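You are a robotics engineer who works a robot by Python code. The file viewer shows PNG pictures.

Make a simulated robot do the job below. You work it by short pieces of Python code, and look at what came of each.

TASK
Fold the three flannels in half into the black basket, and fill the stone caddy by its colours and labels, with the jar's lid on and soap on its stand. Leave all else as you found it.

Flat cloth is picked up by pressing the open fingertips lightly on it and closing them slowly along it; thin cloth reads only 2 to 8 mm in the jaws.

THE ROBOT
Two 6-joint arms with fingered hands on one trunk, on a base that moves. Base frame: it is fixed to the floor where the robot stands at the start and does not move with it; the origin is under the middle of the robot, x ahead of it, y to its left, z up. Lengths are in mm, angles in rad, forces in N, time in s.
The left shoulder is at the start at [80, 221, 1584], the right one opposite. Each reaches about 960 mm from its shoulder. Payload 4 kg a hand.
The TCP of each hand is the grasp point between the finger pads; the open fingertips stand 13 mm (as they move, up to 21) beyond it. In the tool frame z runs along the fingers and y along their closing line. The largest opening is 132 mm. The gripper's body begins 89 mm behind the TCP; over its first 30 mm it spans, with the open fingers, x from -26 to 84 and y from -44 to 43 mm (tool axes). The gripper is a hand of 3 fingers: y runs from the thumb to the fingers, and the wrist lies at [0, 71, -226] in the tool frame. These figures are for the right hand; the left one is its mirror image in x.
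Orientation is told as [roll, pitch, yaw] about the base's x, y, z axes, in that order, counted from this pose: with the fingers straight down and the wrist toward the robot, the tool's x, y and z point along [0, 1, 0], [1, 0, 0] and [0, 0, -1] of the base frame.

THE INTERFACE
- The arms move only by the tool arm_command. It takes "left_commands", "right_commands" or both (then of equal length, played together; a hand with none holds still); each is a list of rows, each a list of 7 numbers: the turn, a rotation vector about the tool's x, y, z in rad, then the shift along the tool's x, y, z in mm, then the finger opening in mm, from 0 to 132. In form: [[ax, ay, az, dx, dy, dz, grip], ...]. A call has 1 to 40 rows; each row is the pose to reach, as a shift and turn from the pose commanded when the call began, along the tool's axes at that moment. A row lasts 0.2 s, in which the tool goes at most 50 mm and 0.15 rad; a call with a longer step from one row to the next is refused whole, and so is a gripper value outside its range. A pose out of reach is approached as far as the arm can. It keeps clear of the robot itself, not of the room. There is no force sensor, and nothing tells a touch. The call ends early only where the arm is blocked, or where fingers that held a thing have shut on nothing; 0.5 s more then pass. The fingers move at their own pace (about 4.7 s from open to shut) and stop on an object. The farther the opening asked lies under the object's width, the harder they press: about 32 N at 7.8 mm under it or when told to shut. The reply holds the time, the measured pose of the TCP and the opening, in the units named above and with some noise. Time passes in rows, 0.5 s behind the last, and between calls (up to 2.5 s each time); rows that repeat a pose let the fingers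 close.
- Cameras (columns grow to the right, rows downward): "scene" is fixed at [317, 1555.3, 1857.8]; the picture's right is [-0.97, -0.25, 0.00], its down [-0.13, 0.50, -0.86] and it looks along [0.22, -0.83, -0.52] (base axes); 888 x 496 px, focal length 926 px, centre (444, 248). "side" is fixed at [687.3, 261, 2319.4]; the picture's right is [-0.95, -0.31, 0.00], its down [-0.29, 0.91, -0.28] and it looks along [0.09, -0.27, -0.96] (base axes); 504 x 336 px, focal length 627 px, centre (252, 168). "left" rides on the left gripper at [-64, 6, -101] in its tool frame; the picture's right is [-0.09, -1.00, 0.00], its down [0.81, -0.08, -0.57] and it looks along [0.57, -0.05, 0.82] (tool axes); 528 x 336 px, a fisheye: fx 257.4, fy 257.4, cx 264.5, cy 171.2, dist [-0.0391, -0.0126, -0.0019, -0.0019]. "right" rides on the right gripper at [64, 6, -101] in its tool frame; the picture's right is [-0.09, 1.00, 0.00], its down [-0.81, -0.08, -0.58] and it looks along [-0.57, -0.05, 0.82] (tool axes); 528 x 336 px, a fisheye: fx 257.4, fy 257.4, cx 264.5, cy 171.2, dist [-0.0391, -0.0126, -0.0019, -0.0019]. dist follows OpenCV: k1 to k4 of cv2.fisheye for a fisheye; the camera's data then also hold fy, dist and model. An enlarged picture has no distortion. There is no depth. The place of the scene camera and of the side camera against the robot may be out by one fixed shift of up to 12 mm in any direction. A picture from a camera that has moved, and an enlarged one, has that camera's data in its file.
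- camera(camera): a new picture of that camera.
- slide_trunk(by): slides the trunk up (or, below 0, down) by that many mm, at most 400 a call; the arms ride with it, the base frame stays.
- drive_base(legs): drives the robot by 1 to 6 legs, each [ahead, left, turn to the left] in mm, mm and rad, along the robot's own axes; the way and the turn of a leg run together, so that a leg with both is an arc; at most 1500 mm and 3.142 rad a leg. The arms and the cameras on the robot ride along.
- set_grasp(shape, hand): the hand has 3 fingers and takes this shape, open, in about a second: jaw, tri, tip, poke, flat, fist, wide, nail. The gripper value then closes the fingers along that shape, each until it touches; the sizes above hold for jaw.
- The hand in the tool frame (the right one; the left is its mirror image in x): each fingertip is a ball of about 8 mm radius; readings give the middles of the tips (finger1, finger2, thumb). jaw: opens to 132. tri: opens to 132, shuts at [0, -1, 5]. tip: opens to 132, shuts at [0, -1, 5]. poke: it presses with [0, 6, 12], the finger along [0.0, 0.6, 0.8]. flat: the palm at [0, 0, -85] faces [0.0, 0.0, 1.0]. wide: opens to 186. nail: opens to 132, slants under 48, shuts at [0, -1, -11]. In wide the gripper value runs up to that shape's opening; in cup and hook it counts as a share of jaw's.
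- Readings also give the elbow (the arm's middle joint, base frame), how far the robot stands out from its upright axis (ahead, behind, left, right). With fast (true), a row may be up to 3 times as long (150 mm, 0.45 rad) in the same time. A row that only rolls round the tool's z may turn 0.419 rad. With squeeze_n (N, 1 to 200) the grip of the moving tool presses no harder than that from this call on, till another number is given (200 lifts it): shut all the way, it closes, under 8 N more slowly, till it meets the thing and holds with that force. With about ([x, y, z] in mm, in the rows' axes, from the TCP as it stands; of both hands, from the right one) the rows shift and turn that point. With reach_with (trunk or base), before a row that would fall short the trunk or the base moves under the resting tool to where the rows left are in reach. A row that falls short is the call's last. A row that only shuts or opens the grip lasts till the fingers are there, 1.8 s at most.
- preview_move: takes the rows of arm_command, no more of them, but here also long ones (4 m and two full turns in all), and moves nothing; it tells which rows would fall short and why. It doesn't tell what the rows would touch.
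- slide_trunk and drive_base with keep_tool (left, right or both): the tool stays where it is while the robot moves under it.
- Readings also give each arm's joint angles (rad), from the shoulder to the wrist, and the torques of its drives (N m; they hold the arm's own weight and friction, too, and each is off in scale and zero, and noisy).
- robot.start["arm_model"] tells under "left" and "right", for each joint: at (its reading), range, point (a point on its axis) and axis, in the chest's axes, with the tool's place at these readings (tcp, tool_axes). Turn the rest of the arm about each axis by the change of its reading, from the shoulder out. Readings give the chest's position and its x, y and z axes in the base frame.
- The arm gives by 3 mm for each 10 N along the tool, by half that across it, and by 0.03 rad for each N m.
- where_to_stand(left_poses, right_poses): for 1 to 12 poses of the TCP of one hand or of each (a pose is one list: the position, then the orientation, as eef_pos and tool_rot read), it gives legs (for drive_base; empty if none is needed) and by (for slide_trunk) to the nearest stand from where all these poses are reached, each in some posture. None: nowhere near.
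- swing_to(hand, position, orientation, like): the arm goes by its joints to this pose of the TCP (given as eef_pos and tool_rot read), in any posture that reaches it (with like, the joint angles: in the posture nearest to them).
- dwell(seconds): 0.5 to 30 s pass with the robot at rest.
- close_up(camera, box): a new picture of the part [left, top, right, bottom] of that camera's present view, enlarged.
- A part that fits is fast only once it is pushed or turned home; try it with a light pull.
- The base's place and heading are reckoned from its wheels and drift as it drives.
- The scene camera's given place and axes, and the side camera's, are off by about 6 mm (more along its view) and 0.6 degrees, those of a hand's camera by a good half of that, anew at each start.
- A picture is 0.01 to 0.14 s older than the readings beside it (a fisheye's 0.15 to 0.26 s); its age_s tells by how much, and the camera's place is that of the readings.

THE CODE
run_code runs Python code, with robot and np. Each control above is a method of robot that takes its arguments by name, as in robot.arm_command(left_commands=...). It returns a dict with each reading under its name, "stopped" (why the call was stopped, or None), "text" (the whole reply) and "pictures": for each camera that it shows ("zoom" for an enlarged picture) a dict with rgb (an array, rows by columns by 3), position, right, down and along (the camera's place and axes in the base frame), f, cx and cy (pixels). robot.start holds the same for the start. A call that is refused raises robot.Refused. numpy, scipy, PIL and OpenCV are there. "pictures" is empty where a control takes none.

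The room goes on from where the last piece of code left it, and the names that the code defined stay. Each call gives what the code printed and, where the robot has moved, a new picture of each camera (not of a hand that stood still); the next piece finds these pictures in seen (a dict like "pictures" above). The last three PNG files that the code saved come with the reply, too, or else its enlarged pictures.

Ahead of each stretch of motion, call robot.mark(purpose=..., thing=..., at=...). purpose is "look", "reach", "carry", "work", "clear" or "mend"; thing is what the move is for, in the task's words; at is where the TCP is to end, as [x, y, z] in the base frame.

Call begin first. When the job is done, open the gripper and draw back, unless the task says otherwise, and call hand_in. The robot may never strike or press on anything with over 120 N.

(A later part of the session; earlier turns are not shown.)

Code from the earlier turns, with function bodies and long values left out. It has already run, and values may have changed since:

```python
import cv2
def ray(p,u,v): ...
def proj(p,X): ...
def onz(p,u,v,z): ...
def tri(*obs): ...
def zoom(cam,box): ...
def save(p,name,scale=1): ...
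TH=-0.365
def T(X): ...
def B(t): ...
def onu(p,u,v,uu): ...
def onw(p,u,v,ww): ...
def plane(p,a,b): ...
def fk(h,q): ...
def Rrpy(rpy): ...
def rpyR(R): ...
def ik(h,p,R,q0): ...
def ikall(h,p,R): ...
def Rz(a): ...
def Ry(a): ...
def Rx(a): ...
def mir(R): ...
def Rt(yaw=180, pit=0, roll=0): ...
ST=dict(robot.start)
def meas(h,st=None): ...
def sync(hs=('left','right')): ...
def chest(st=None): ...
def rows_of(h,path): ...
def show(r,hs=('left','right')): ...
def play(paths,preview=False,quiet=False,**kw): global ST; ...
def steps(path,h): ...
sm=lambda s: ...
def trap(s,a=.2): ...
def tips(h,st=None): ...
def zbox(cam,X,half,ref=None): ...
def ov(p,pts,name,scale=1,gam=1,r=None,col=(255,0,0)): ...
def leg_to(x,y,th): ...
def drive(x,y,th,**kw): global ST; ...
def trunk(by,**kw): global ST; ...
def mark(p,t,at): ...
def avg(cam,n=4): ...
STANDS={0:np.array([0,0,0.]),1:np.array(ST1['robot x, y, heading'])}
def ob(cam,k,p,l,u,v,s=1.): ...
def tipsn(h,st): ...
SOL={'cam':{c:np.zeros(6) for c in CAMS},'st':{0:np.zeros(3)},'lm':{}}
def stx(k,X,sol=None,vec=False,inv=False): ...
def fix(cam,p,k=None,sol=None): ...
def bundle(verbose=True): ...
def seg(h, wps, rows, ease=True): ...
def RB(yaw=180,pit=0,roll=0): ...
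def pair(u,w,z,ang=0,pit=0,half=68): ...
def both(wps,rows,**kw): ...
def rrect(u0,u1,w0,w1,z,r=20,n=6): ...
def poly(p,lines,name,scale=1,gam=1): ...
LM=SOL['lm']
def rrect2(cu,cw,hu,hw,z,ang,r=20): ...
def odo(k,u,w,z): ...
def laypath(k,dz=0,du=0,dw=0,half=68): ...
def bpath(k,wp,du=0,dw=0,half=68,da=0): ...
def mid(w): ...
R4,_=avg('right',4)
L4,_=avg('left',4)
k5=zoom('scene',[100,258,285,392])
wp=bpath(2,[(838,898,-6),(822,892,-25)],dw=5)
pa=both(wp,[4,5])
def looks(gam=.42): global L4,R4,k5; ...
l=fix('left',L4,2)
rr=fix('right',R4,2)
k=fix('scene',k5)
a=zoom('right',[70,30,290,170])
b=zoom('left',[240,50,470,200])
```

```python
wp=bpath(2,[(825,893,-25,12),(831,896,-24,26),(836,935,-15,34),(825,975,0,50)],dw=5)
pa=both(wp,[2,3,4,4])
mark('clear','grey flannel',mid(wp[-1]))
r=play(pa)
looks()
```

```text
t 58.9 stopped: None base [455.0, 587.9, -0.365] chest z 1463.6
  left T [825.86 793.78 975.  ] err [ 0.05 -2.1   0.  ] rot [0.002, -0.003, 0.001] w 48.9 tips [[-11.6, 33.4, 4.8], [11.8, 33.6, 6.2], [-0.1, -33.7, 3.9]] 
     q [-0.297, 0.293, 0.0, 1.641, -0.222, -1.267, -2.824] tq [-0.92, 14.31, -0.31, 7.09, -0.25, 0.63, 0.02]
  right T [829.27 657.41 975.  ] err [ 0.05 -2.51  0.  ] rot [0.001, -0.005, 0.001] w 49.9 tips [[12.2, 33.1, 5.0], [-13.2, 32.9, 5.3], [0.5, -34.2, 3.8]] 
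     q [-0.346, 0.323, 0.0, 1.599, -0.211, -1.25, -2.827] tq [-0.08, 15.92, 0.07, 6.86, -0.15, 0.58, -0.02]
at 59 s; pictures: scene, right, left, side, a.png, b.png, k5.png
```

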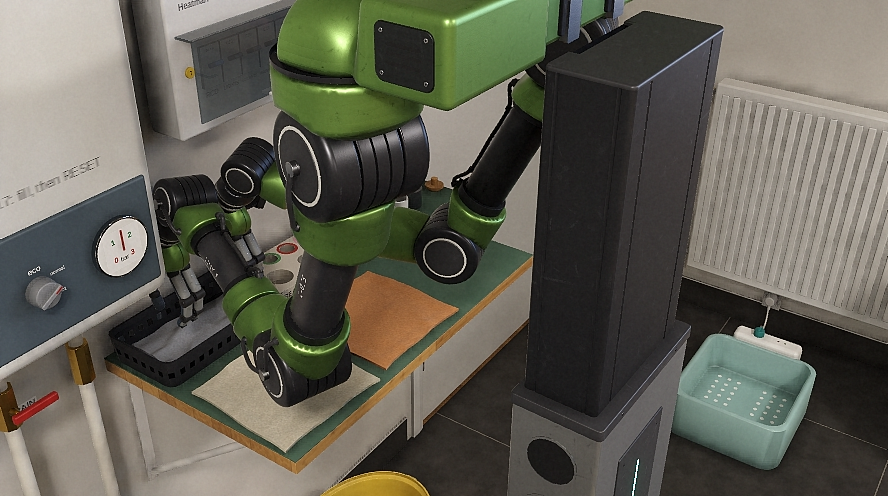

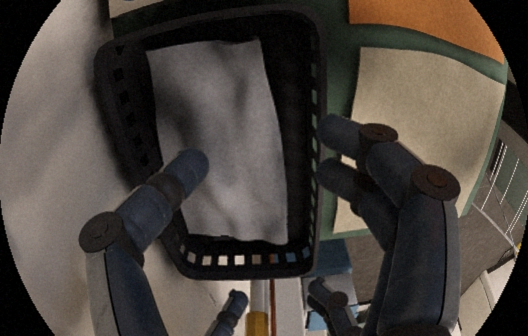

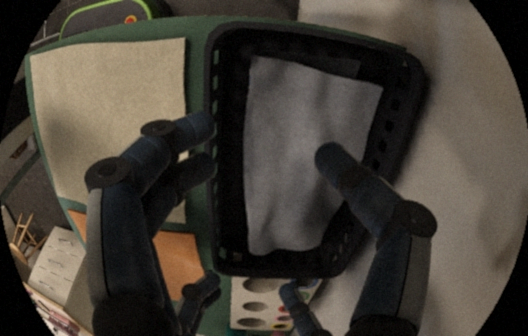

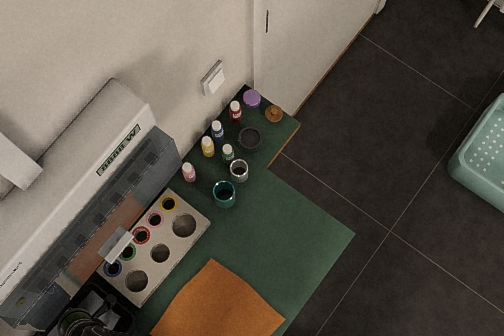

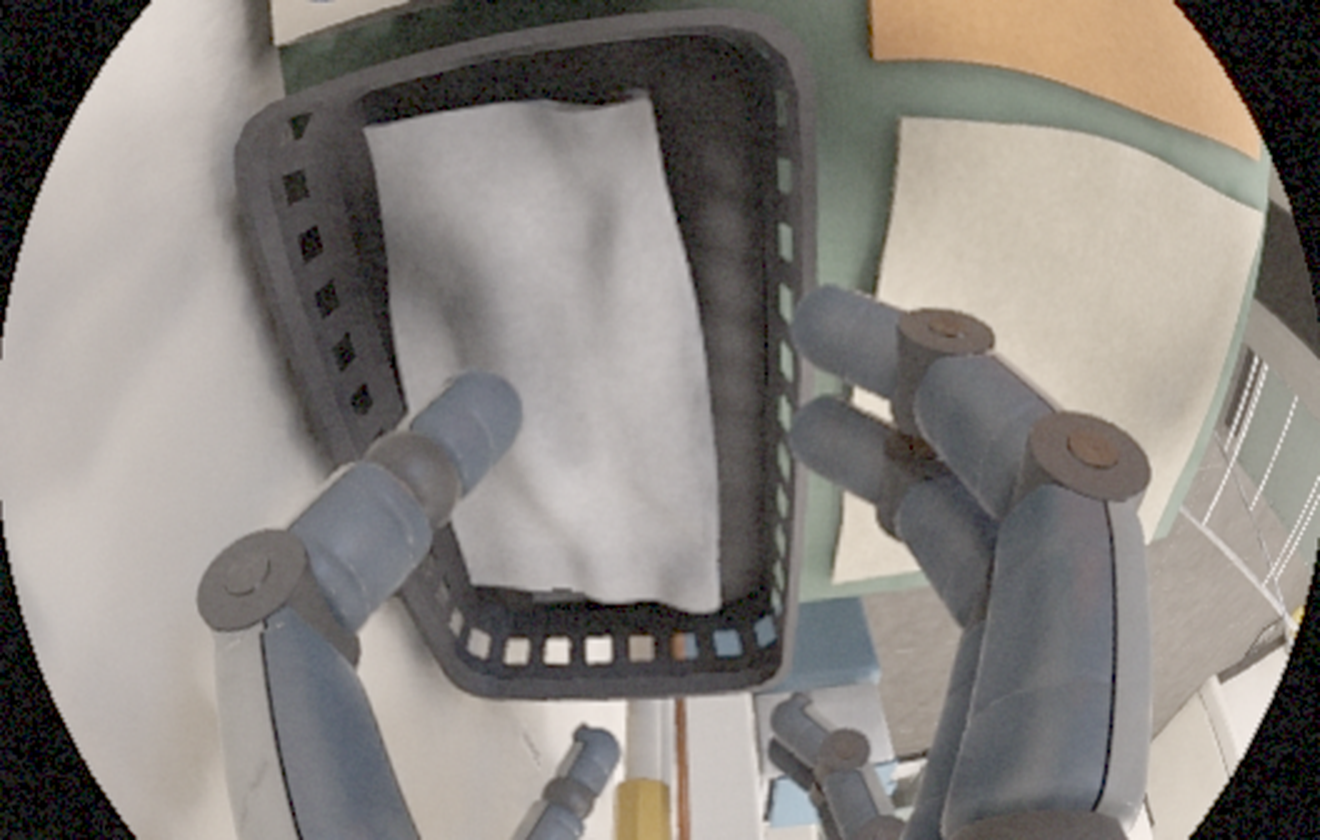

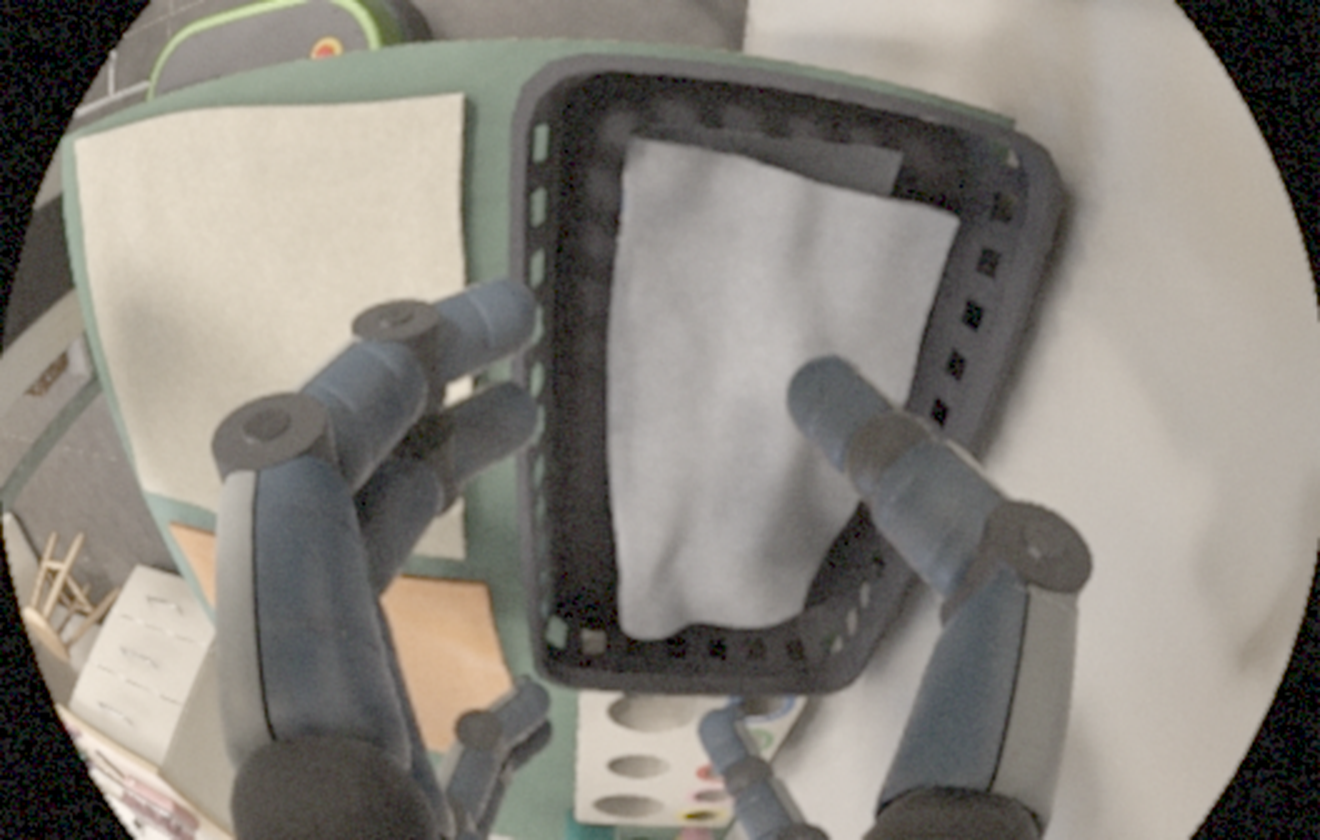

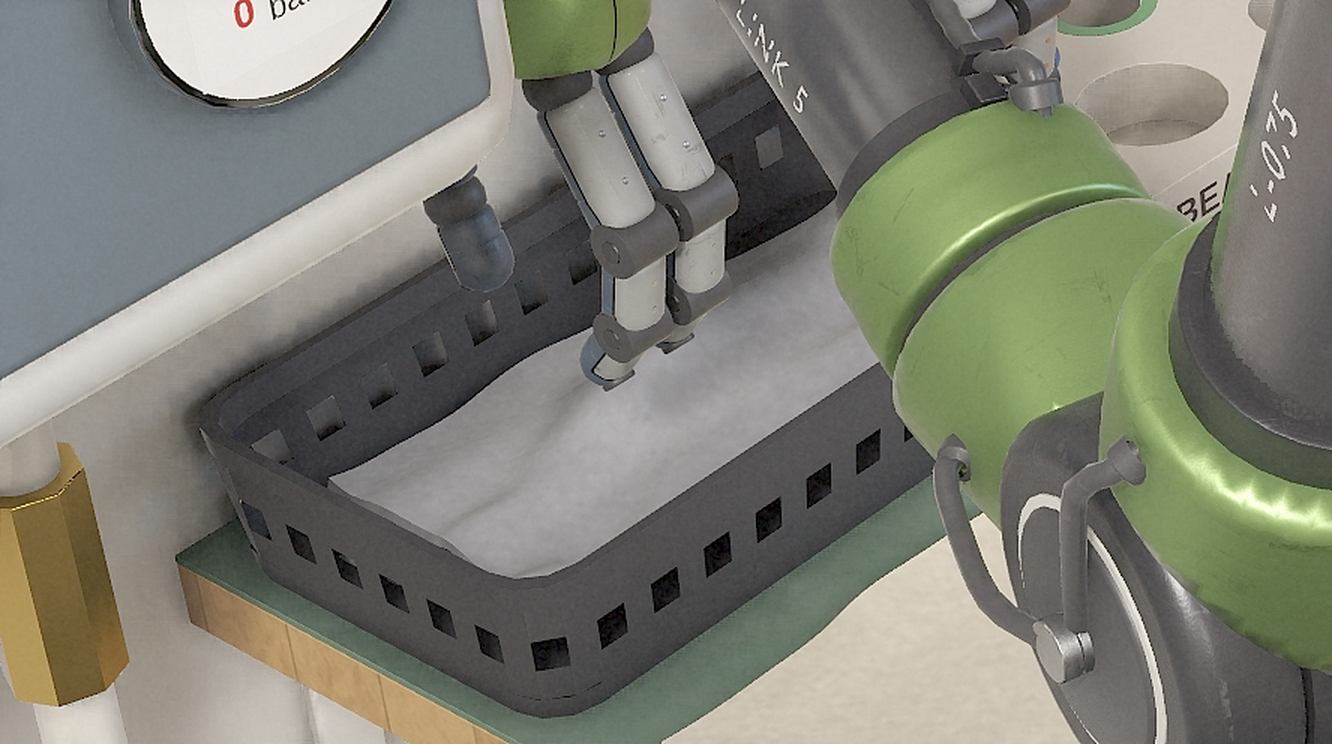

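```python
l=fix('left',L4,2);rr=fix('right',R4,2);k=fix('scene',k5)
for n,(p,u,v,z) in dict(lowL=(l,903,152,868),topL=(l,960,218,872),foldL=(l,632,138,877),topR=(rr,365,128,872),foldR=(rr,650,93,877)).items(): print(n,T(onz(p,u/2.5,v/2.5,z)))
for a,b in (((960,218),(472,585)),((632,138),(718,608)),((803,612),(365,128)),((625,632),(650,93))): 
    X,e=tri((l,a[0]/2.5,a[1]/2.5),(rr,b[0]/2.5,b[1]/2.5));print(T(X),e)
a=zoom('right',[130,20,280,90]);b=zoom('left',[235,200,345,270]);ov(a,[],'a.png',2,.4);ov(b,[],'b.png',1.5,.4)
```

```text
lowL [902.68 834.39 868.  ]
topL [929.   816.41 872.  ]
foldL [811.5  824.84 877.  ]
topR [919.21 607.94 872.  ]
foldR [826.09 610.66 877.  ]
[927.15 817.14 875.8 ] [0.2, 0.2]
[811.32 826.26 885.95] [0.3, 0.3]
[919.31 607.85 873.92] [0.9, 0.9]
[827.13 609.25 893.37] [1.4, 1.4]
at 59 s; pictures: a.png, b.png
```

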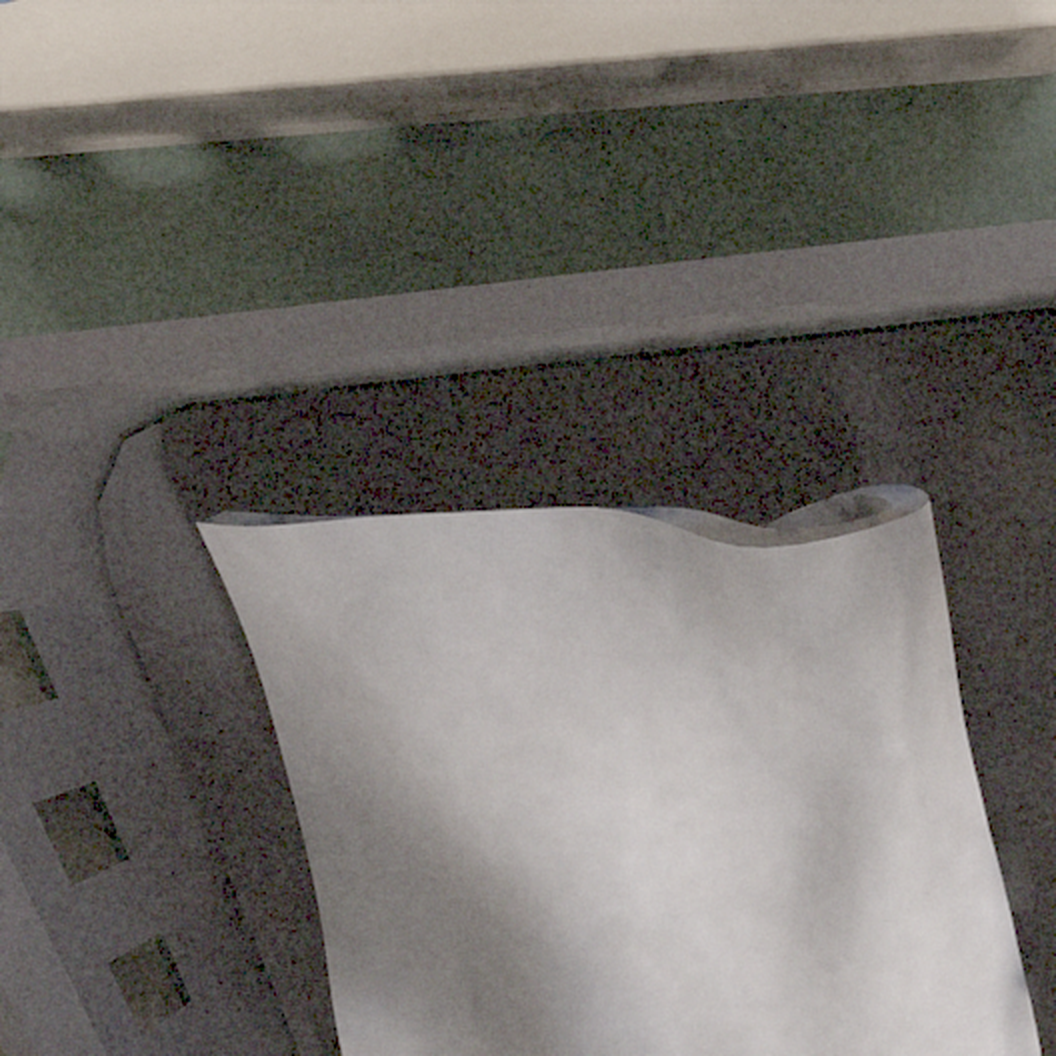

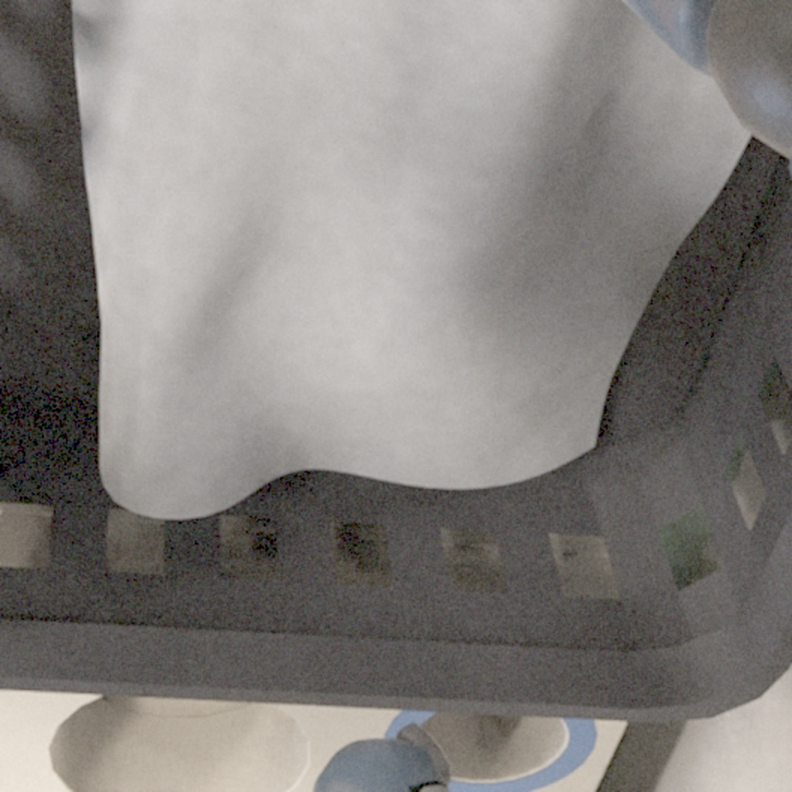

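```python
oc=np.mean([T(LM[n]) for n in('o1','o2','o3','o4')],0);print(oc,[T(LM[n]) for n in('o1','o2','o3','o4')])
bt=T(np.r_[ST['robot x, y, heading'][:2],0]);print(bt)
pa=both([(pair(bt[0]+oc[0]-210,bt[1]+3,975,0),38)],[8])
mark('reach','orange flannel',B([oc[0],oc[1],975]))
r=play(pa)
b=B([210,oc[1]-2,0]);r=drive(b[0],b[1],TH)
STANDS[3]=np.array(ST['robot x, y, heading']);SOL['st'][3]=SOL['st'][2].copy()
R5,_=avg('right');L5,_=avg('left')
names=['b1','b2','b3','b4','o1','o2','o3','o4','hb','hg','c3','c2','hbeaker','hjar','hsoap','hy','hr','hp']
ov(fix('right',R5,3),[LM[n] for n in names],'a.png',3,.7,1.5);ov(fix('left',L5,3),[LM[n] for n in names],'b.png',3,.7,1.5)
```

```text
[644.39 492.64 866.27] [array([754.18, 600.82, 865.94]), array([753.88, 383.47, 866.46]), array([535.1 , 384.47, 866.53]), array([534.39, 601.79, 866.14])]
[215.18 711.58   0.  ]
t 61.0 stopped: None base [455.1, 587.8, -0.365] chest z 1463.6
  left T [649.25 780.57 975.4 ] err [-0.32 -2.01  0.4 ] rot [-0.0, -0.0, 0.0] w 39.1 tips [[-12.2, 27.2, 4.8], [11.7, 27.8, 6.2], [0.4, -28.9, 4.1]] 
     q [-0.49, -0.113, 0.0, 2.135, -0.314, -1.391, -2.695] tq [-0.67, 6.11, -0.28, 6.92, -0.21, 0.56, -0.03]
  right T [649.94 643.16 975.1 ] err [ 0.37 -3.42  0.1 ] rot [-0.001, -0.002, 0.0] w 39.1 tips [[11.3, 27.0, 5.0], [-11.4, 27.5, 4.4], [0.8, -27.6, 3.8]] 
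     q [-0.497, -0.108, 0.0, 2.129, -0.318, -1.391, -2.691] tq [0.16, 7.41, -0.48, 7.42, -0.04, 0.51, -0.02]
t 63.3 stopped: None base [369.3, 376.4, -0.362] chest z 1463.6
  left T [644.67 556.37 975.5 ] err [0. 0. 0.] rot [0.0, 0.0, 0.0] w 39.4 tips [[-12.2, 27.2, 4.8], [12.2, 27.3, 4.6], [0.4, -28.9, 4.1]] 
     q [-0.49, -0.113, 0.0, 2.135, -0.314, -1.393, -2.695] tq [-0.2, 6.93, 0.08, 6.86, -0.33, 0.49, -0.04]
  right T [646.   418.99 975.1 ] err [0. 0. 0.] rot [0.0, 0.0, 0.0] w 39.1 tips [[11.3, 27.0, 5.0], [-11.4, 27.5, 4.4], [0.8, -27.6, 3.8]] 
     q [-0.497, -0.108, 0.0, 2.128, -0.318, -1.391, -2.691] tq [0.02, 7.43, -0.22, 6.92, -0.1, 0.67, 0.05]
at 63 s; pictures: scene, right, left, side, a.png, b.png
```

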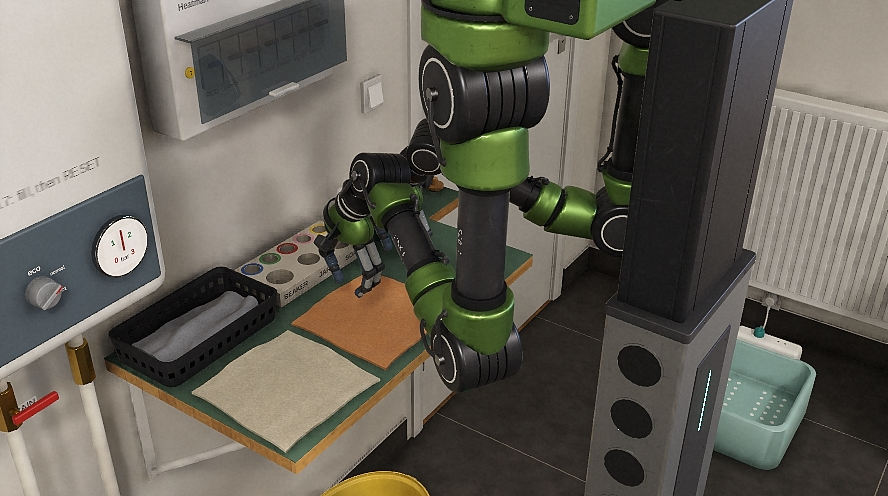

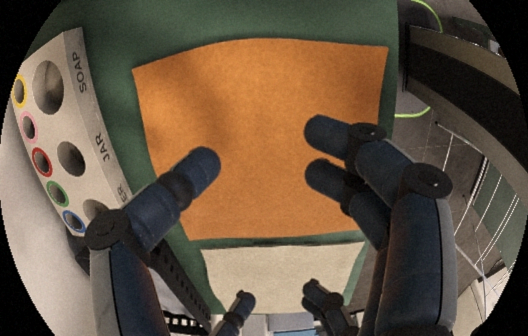

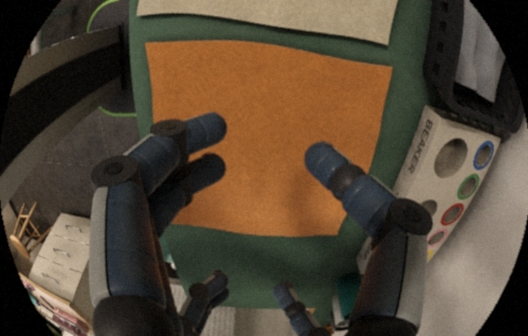

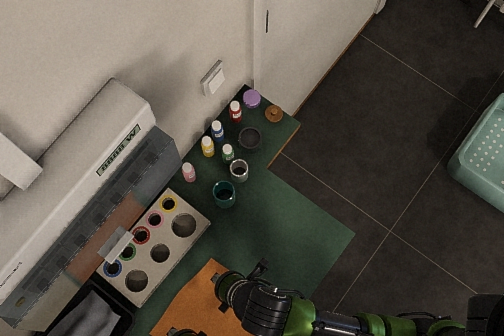

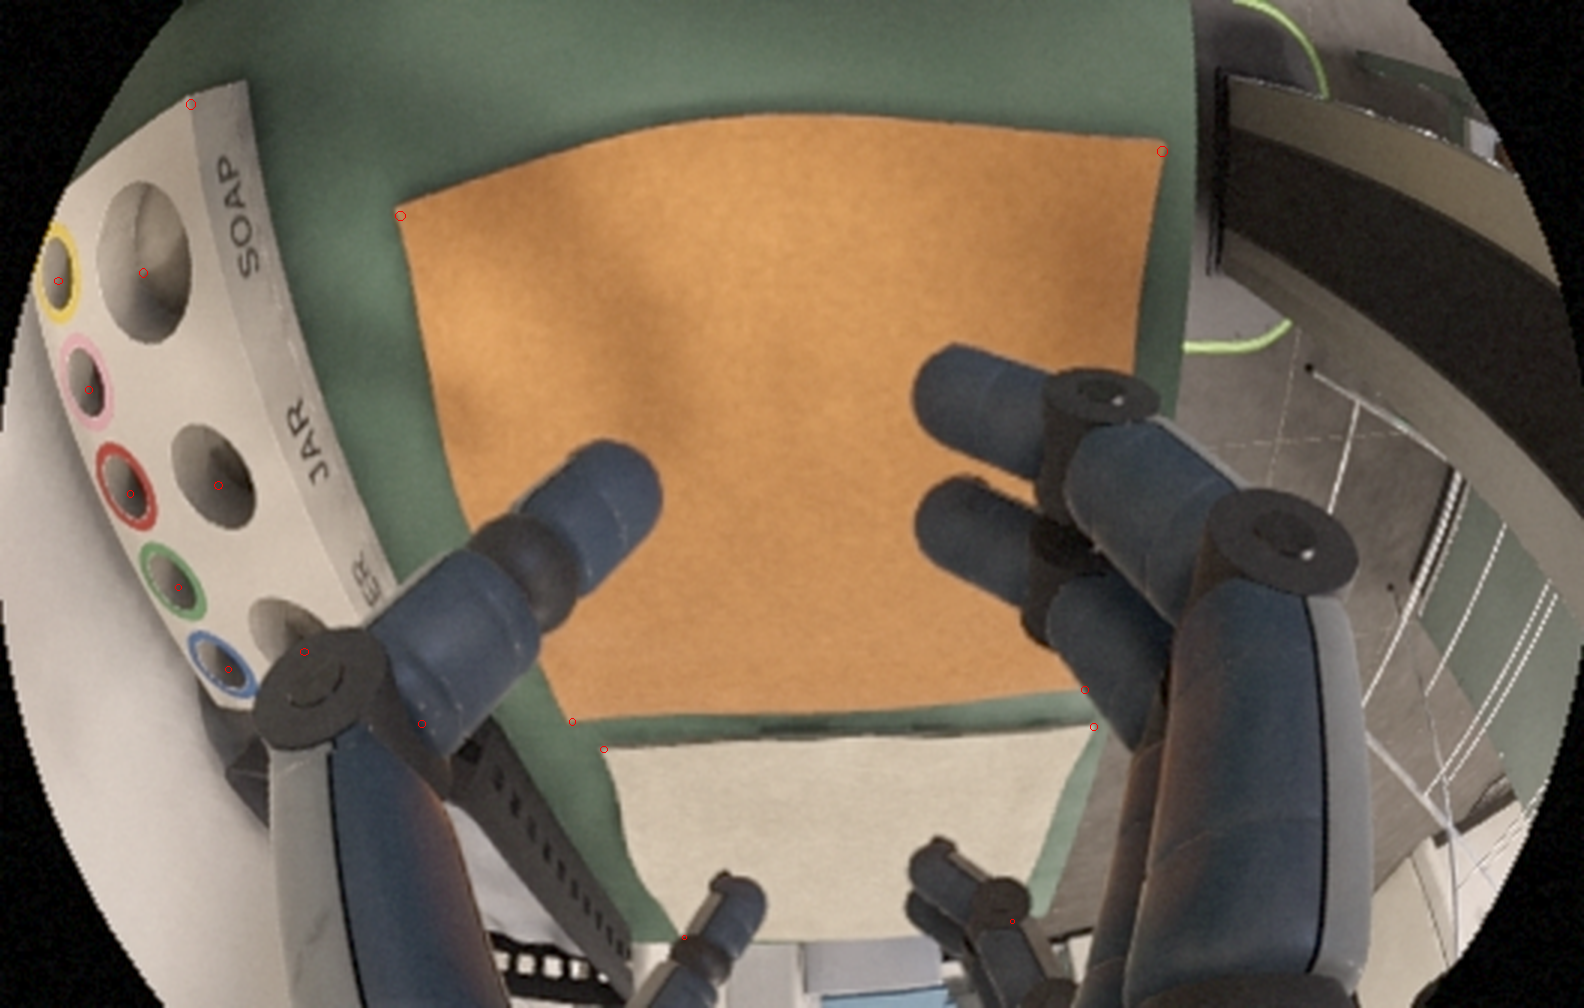

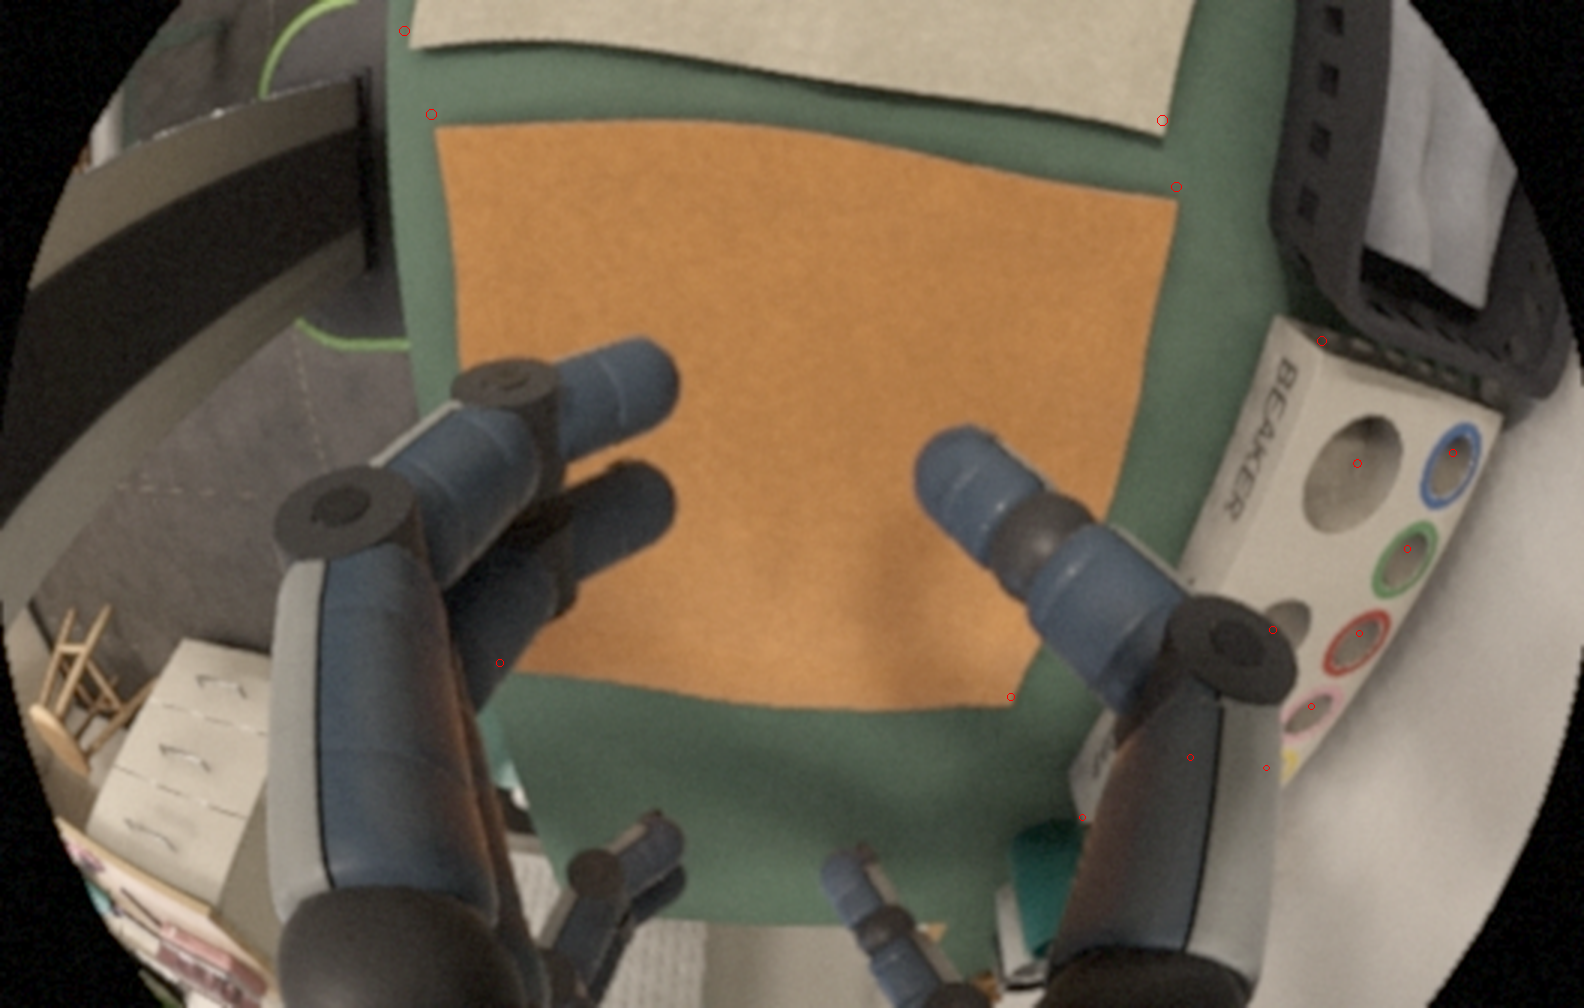

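```python
for n,(u,v) in dict(o2=(396,208),o3=(1164,141),o1=(574,720),b2=(604,748),b3=(1095,724),c2=(189,96),hy=(56,273),hp=(87,382),hr=(126,486),hg=(173,581),hb=(223,665),hsoap=(144,262),hjar=(214,476)).items(): ob('right',3,R5,n,u/3,v/3,.7)
for n,(u,v) in dict(o4=(436,128),o1=(1178,202),o2=(1011,705),b3=(410,49),b2=(1163,135),hb=(1451,466),hg=(1405,559),hr=(1357,643),hbeaker=(1353,474)).items(): ob('left',3,L5,n,u/3,v/3,.7)
bundle();LM=SOL['lm']
k5=zoom('scene',[100,258,285,392]);ov(k5,[],'k5.png',1.5,.55)
d5=zoom('side',[40,272,136,336]);ov(d5,[],'d5.png',2,.55)
print([T(stx(3,LM[n],inv=True)) for n in('o1','o2','o3','o4')])
```

```text
rms 0.6654633606280608 [('left', 1, 'g4', [-2.8, 0.9]), ('left', 1, 'hsoap', [2.9, 0.3]), ('left', 1, 'tcorner', [-1.2, 2.7]), ('left', 1, 'c2', [-1.7, -2.2]), ('right', 3, 'o1', [-2.2, -0.7])]
scene [ 4.43 -1.33 10.64] [-2.48  4.06 -8.23]
side [ 1.55 -1.33  3.02] [-3.08 -1.35 -1.92]
right [ 0.59 -2.01  5.43] [1.9  3.34 0.88]
left [-1.18  2.81 -2.26] [-3.71  4.54  3.85]
{0: [0.0, 0.0, 0.0], 1: [1.0, 2.4, -0.6], 2: [-2.5, 1.2, -1.2], 3: [-1.5, 5.1, -1.5]} {'cloth': np.float64(866.4242136321459), 'table': np.float64(860.4466717726552), 'caddy': np.float64(893.3501158005869)}
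sd z [0.65 0.88 0.78]
[array([756.84, 597.68, 866.56]), array([757.13, 380.45, 866.78]), array([538.18, 381.19, 866.9 ]), array([537.56, 598.01, 866.4 ])]
at 63 s; pictures: k5.png, d5.png
```

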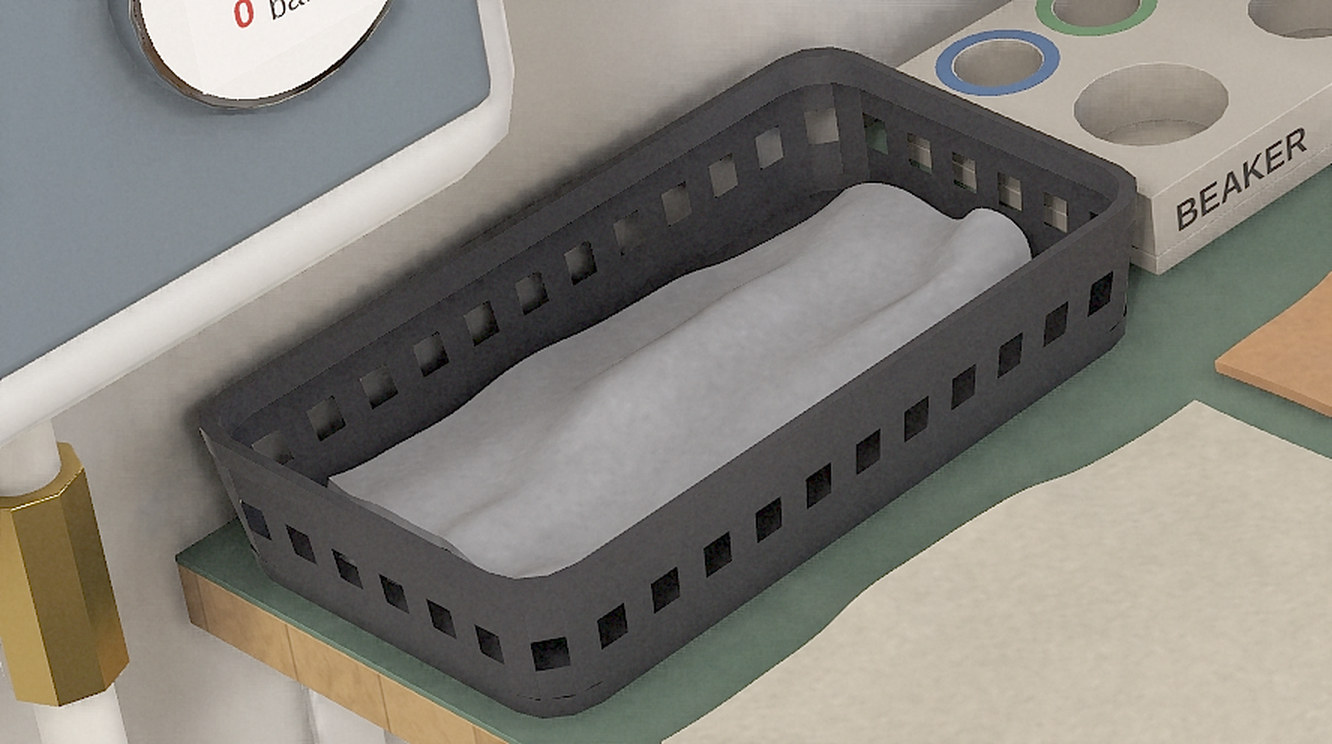

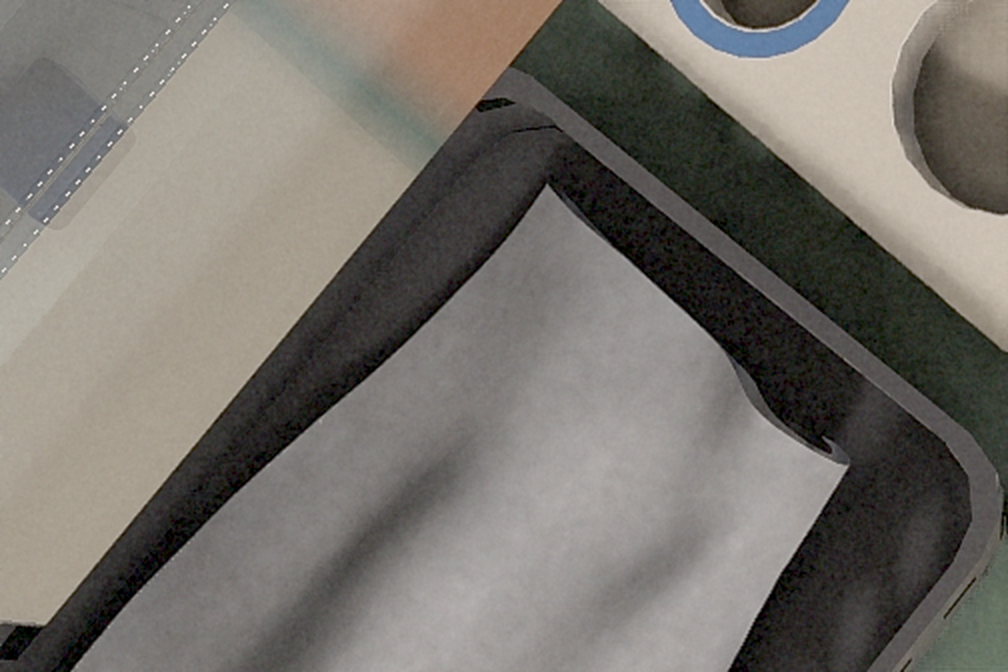

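```python
oc=np.mean([T(stx(3,LM[n],inv=True)) for n in('o1','o2','o3','o4')],0);print(oc)
pp=pair(oc[0]-6,oc[1],935,0.1);pq=pair(oc[0]-6,oc[1],935,0.1,-17)
pa={'left':seg('left',[(pp['left'][0],pp['left'][1],38)],[4]),'right':seg('right',[(pq['right'][0],pq['right'][1],38)],[4])}
mark('look','grey flannel in the basket',pq['right'][0])
r=play(pa)
R6,_=avg('right',2)
cc=proj(fix('right',R6,3),B([860,596,891]));print(cc)
zs=[zoom('right',[max(0,cc[0]-35),cc[1]-35,max(0,cc[0]-35)+70,cc[1]+35]) for _ in range(8)]
a=dict(zs[0]);a['rgb']=np.mean([q['rgb'].astype(float) for q in zs],0);ov(a,[],'a.png',2,.4)
```

```text
[647.43 489.33 866.66]
t 64.6 stopped: None base [369.4, 376.5, -0.362] chest z 1463.6
  left T [641.35 558.63 934.5 ] err [ 0.04  1.29 -0.5 ] rot [0.0, -0.0, 0.002] w 39.4 tips [[-12.2, 27.2, 4.8], [12.2, 27.3, 4.6], [0.4, -28.9, 4.1]] 
     q [-0.494, -0.154, 0.0, 2.051, -0.325, -1.274, -2.651] tq [0.13, 5.61, 0.02, 6.89, -0.27, 0.6, -0.06]
  right T [641.73 423.14 934.8 ] err [ 0.19  1.81 -0.2 ] rot [-0.002, 0.001, 0.004] w 39.1 tips [[11.3, 27.0, 5.0], [-11.4, 27.5, 4.4], [0.8, -27.6, 3.8]] 
     q [-0.422, 0.024, 0.0, 1.899, -0.162, -1.553, -2.749] tq [0.85, 10.36, -0.39, 6.24, 0.11, 0.23, 0.0]
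[ 86.23 311.07]
Traceback (most recent call last):
  File "code40", line 9, in <module>
    zs=[zoom('right',[max(0,cc[0]-35),cc[1]-35,max(0,cc[0]-35)+70,cc[1]+35]) for _ in range(8)]
        ~~~~^^^^^^^^^^^^^^^^^^^^^^^^^^^^^^^^^^^^^^^^^^^^^^^^^^^^^^^^^^^^^^^^
  File "code2", line 33, in zoom
    return robot.close_up(camera=cam,box=box)['pictures']['zoom']
           ~~~~~~~~~~~~~~^^^^^^^^^^^^^^^^^^^^
Refused: 346.06561401284523 is not a number from 0 to 336
at 65 s; pictures: scene, right, left, side
```

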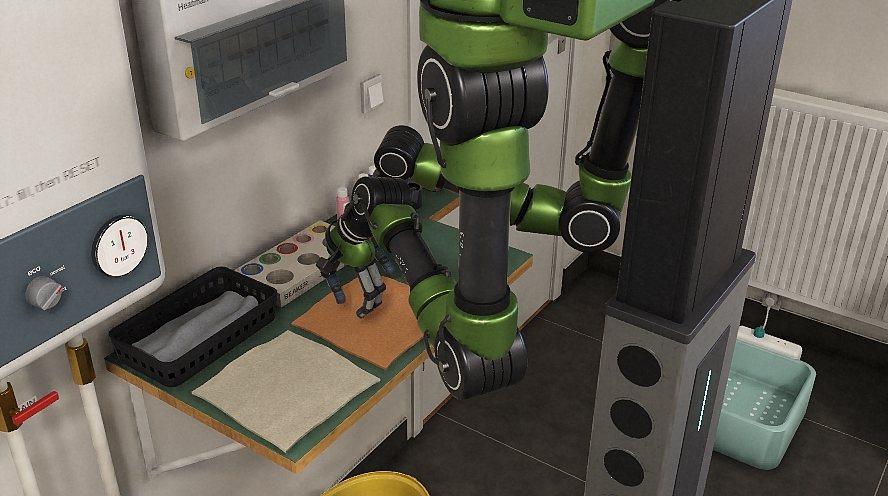

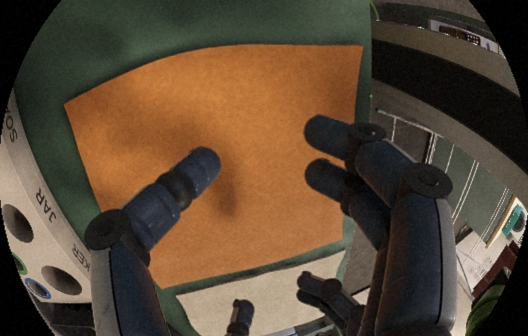

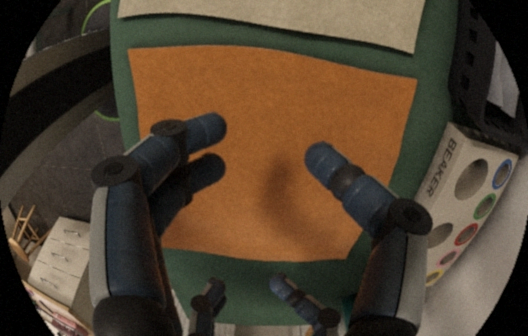

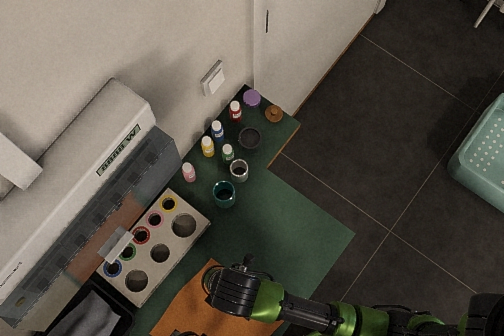

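```python
def zavg(cam,box,n=8):
    zs=[zoom(cam,box) for _ in range(n)]
    a=dict(zs[0]);a['rgb']=np.mean([q['rgb'].astype(float) for q in zs],0);return a
a=zavg('right',[45,280,105,336]);ov(a,[],'a.png',2,.35)
```

```text
at 65 s; pictures: a.png
```

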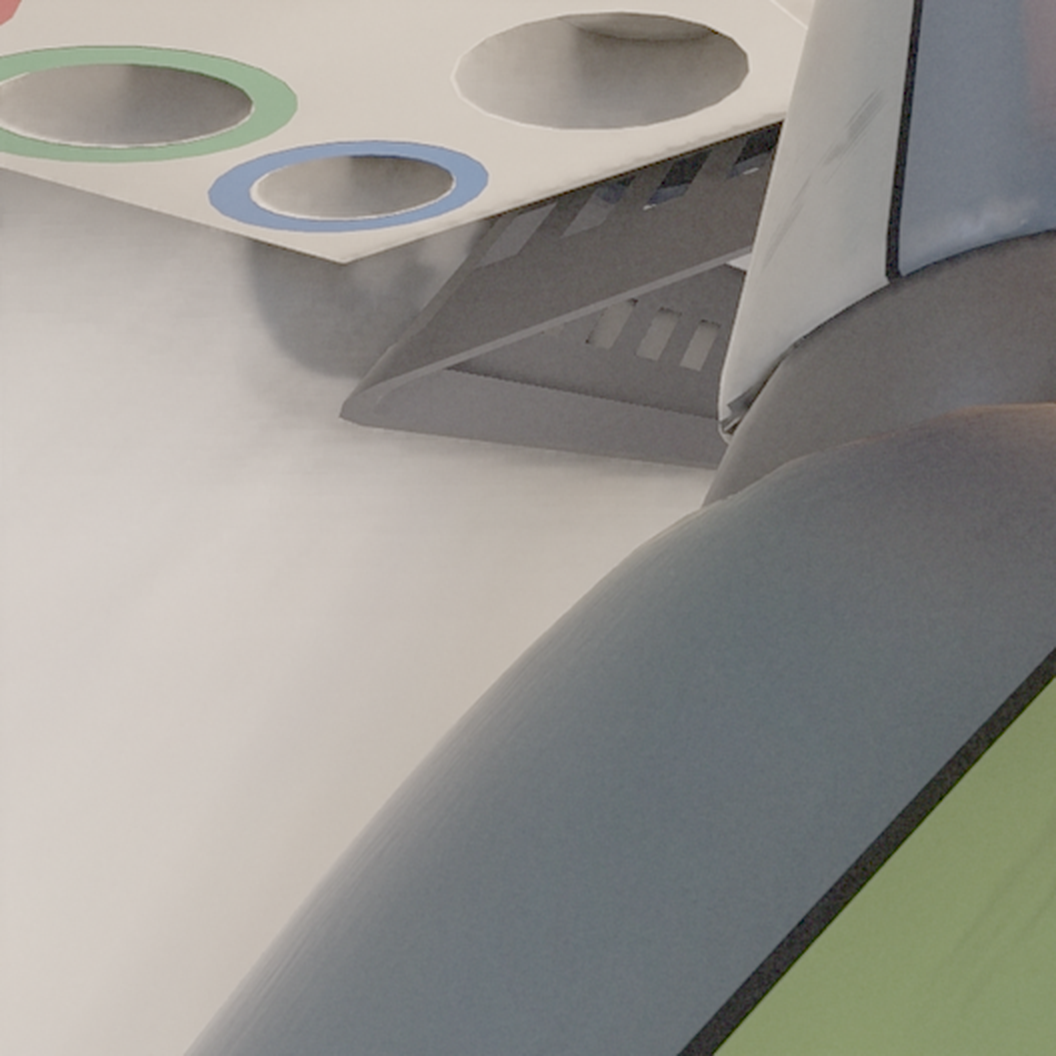

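```python
a=zavg('right',[66,286,94,312],24)
x=a['rgb'];print(x.shape)
k=fix('right',a,3)
x=cv2.GaussianBlur(x,(0,0),1.2)
im=np.clip(x/np.percentile(x[x.mean(2)<60],99),0,1)**.7*255
b=dict(a);b['rgb']=im
poly(k|{'rgb':im},[[B([u,608,z]) for u,z in ((830,866),(925,866))],[B([u,608,z]) for u,z in ((830,890),(925,890))],[B([u,622,z]) for u,z in ((830,880),(925,880))]],'a.png',2)
kk=fix('scene',k5);dd=fix('side',d5)
for (a_,b_) in (((870,183),(655,280)),((985,208),(825,440)),((960,218),(760,400))):
    X,e=tri((kk,a_[0]/1.5,a_[1]/1.5),(dd,b_[0]/2,b_[1]/2));print(T(X),e,T(onw(kk,a_[0]/1.5,a_[1]/1.5,608)))
print(T(onz(fix('left',L4,2),893/2.5,195/2.5,868)))
```

```text
(528, 528, 3)
[887.52 613.5  888.3 ] [7.2, 7.2] [905.28 608.   879.4 ]
[833.49 613.5  900.19] [5.9, 5.9] [848.7  608.   891.91]
[849.33 614.82 890.95] [2.9, 2.9] [861.76 608.   882.63]
[901.98 818.86 868.  ]
at 65 s; pictures: a.png
```

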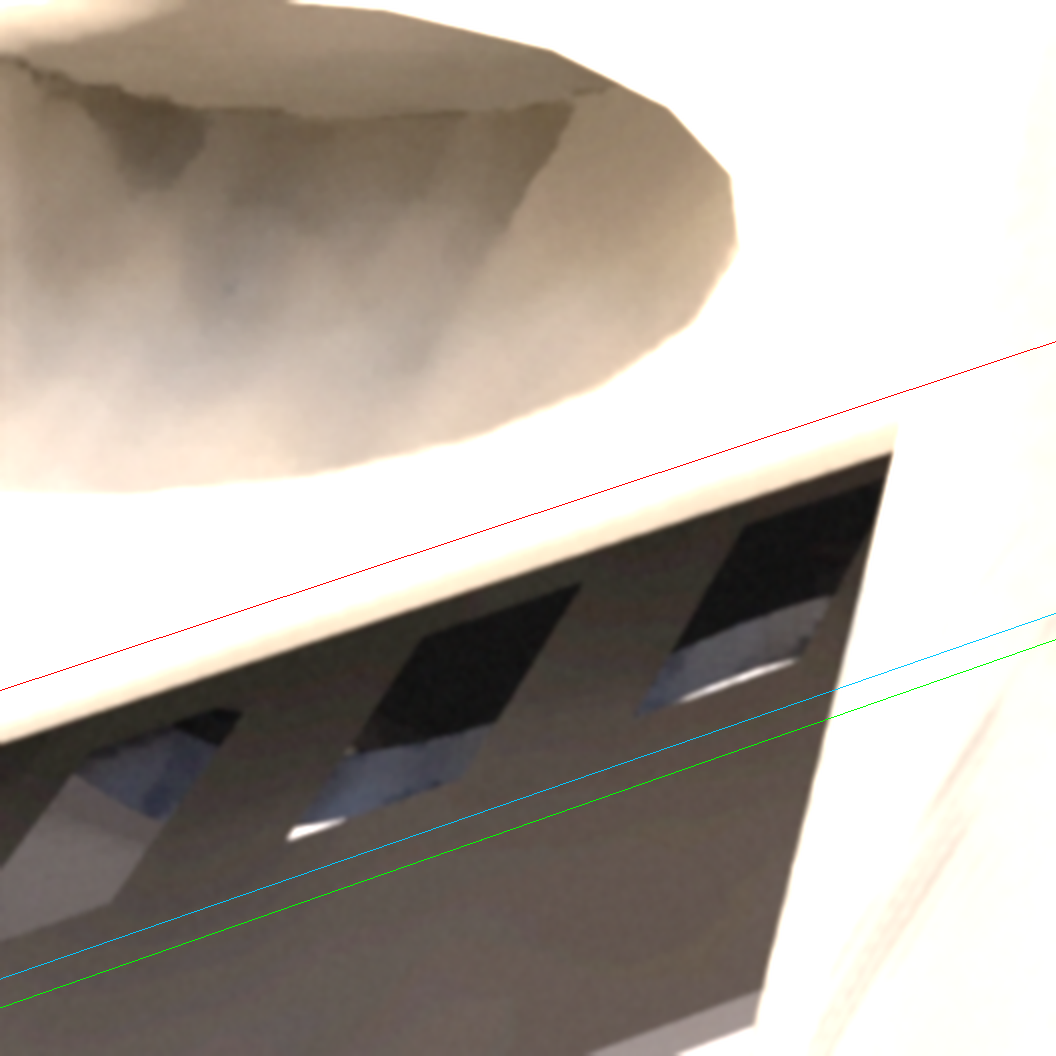

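```python
x=cv2.GaussianBlur(a['rgb'],(0,0),2.0).mean(2)
print(x[340,235],x[285,395],x[385,200],x[380,300])
im=np.clip((x-x[285,395]*.5)/(x[285,395]*2.0),0,1)*255
save(np.dstack([im]*3).astype(np.uint8)[200:450,20:470],'a.png',3)
for n,(u,v) in dict(w3sill=(500,610),w3top=(440,740),w4sill=(810,505),w4top=(750,620)).items(): print(n,T(onz(k,u/2,v/2,868.5)),T(onw(k,u/2,v/2,597)),T(onw(k,u/2,v/2,608)))
```

```text
1.647032432326485 1.4974347113215405 11.877580371996828 11.45389573791917
w3sill [893.5  615.06 868.5 ] [876.74 597.   879.98] [886.95 608.   872.99]
w3top [906.7  629.78 868.5 ] [876.34 597.   888.18] [886.52 608.   881.58]
w4sill [871.9  614.92 868.5 ] [856.8 597.  879.9] [866.07 608.   872.9 ]
w4top [883.57 627.82 868.5 ] [857.51 597.   887.14] [866.81 608.   880.49]
at 65 s; pictures: a.png
```

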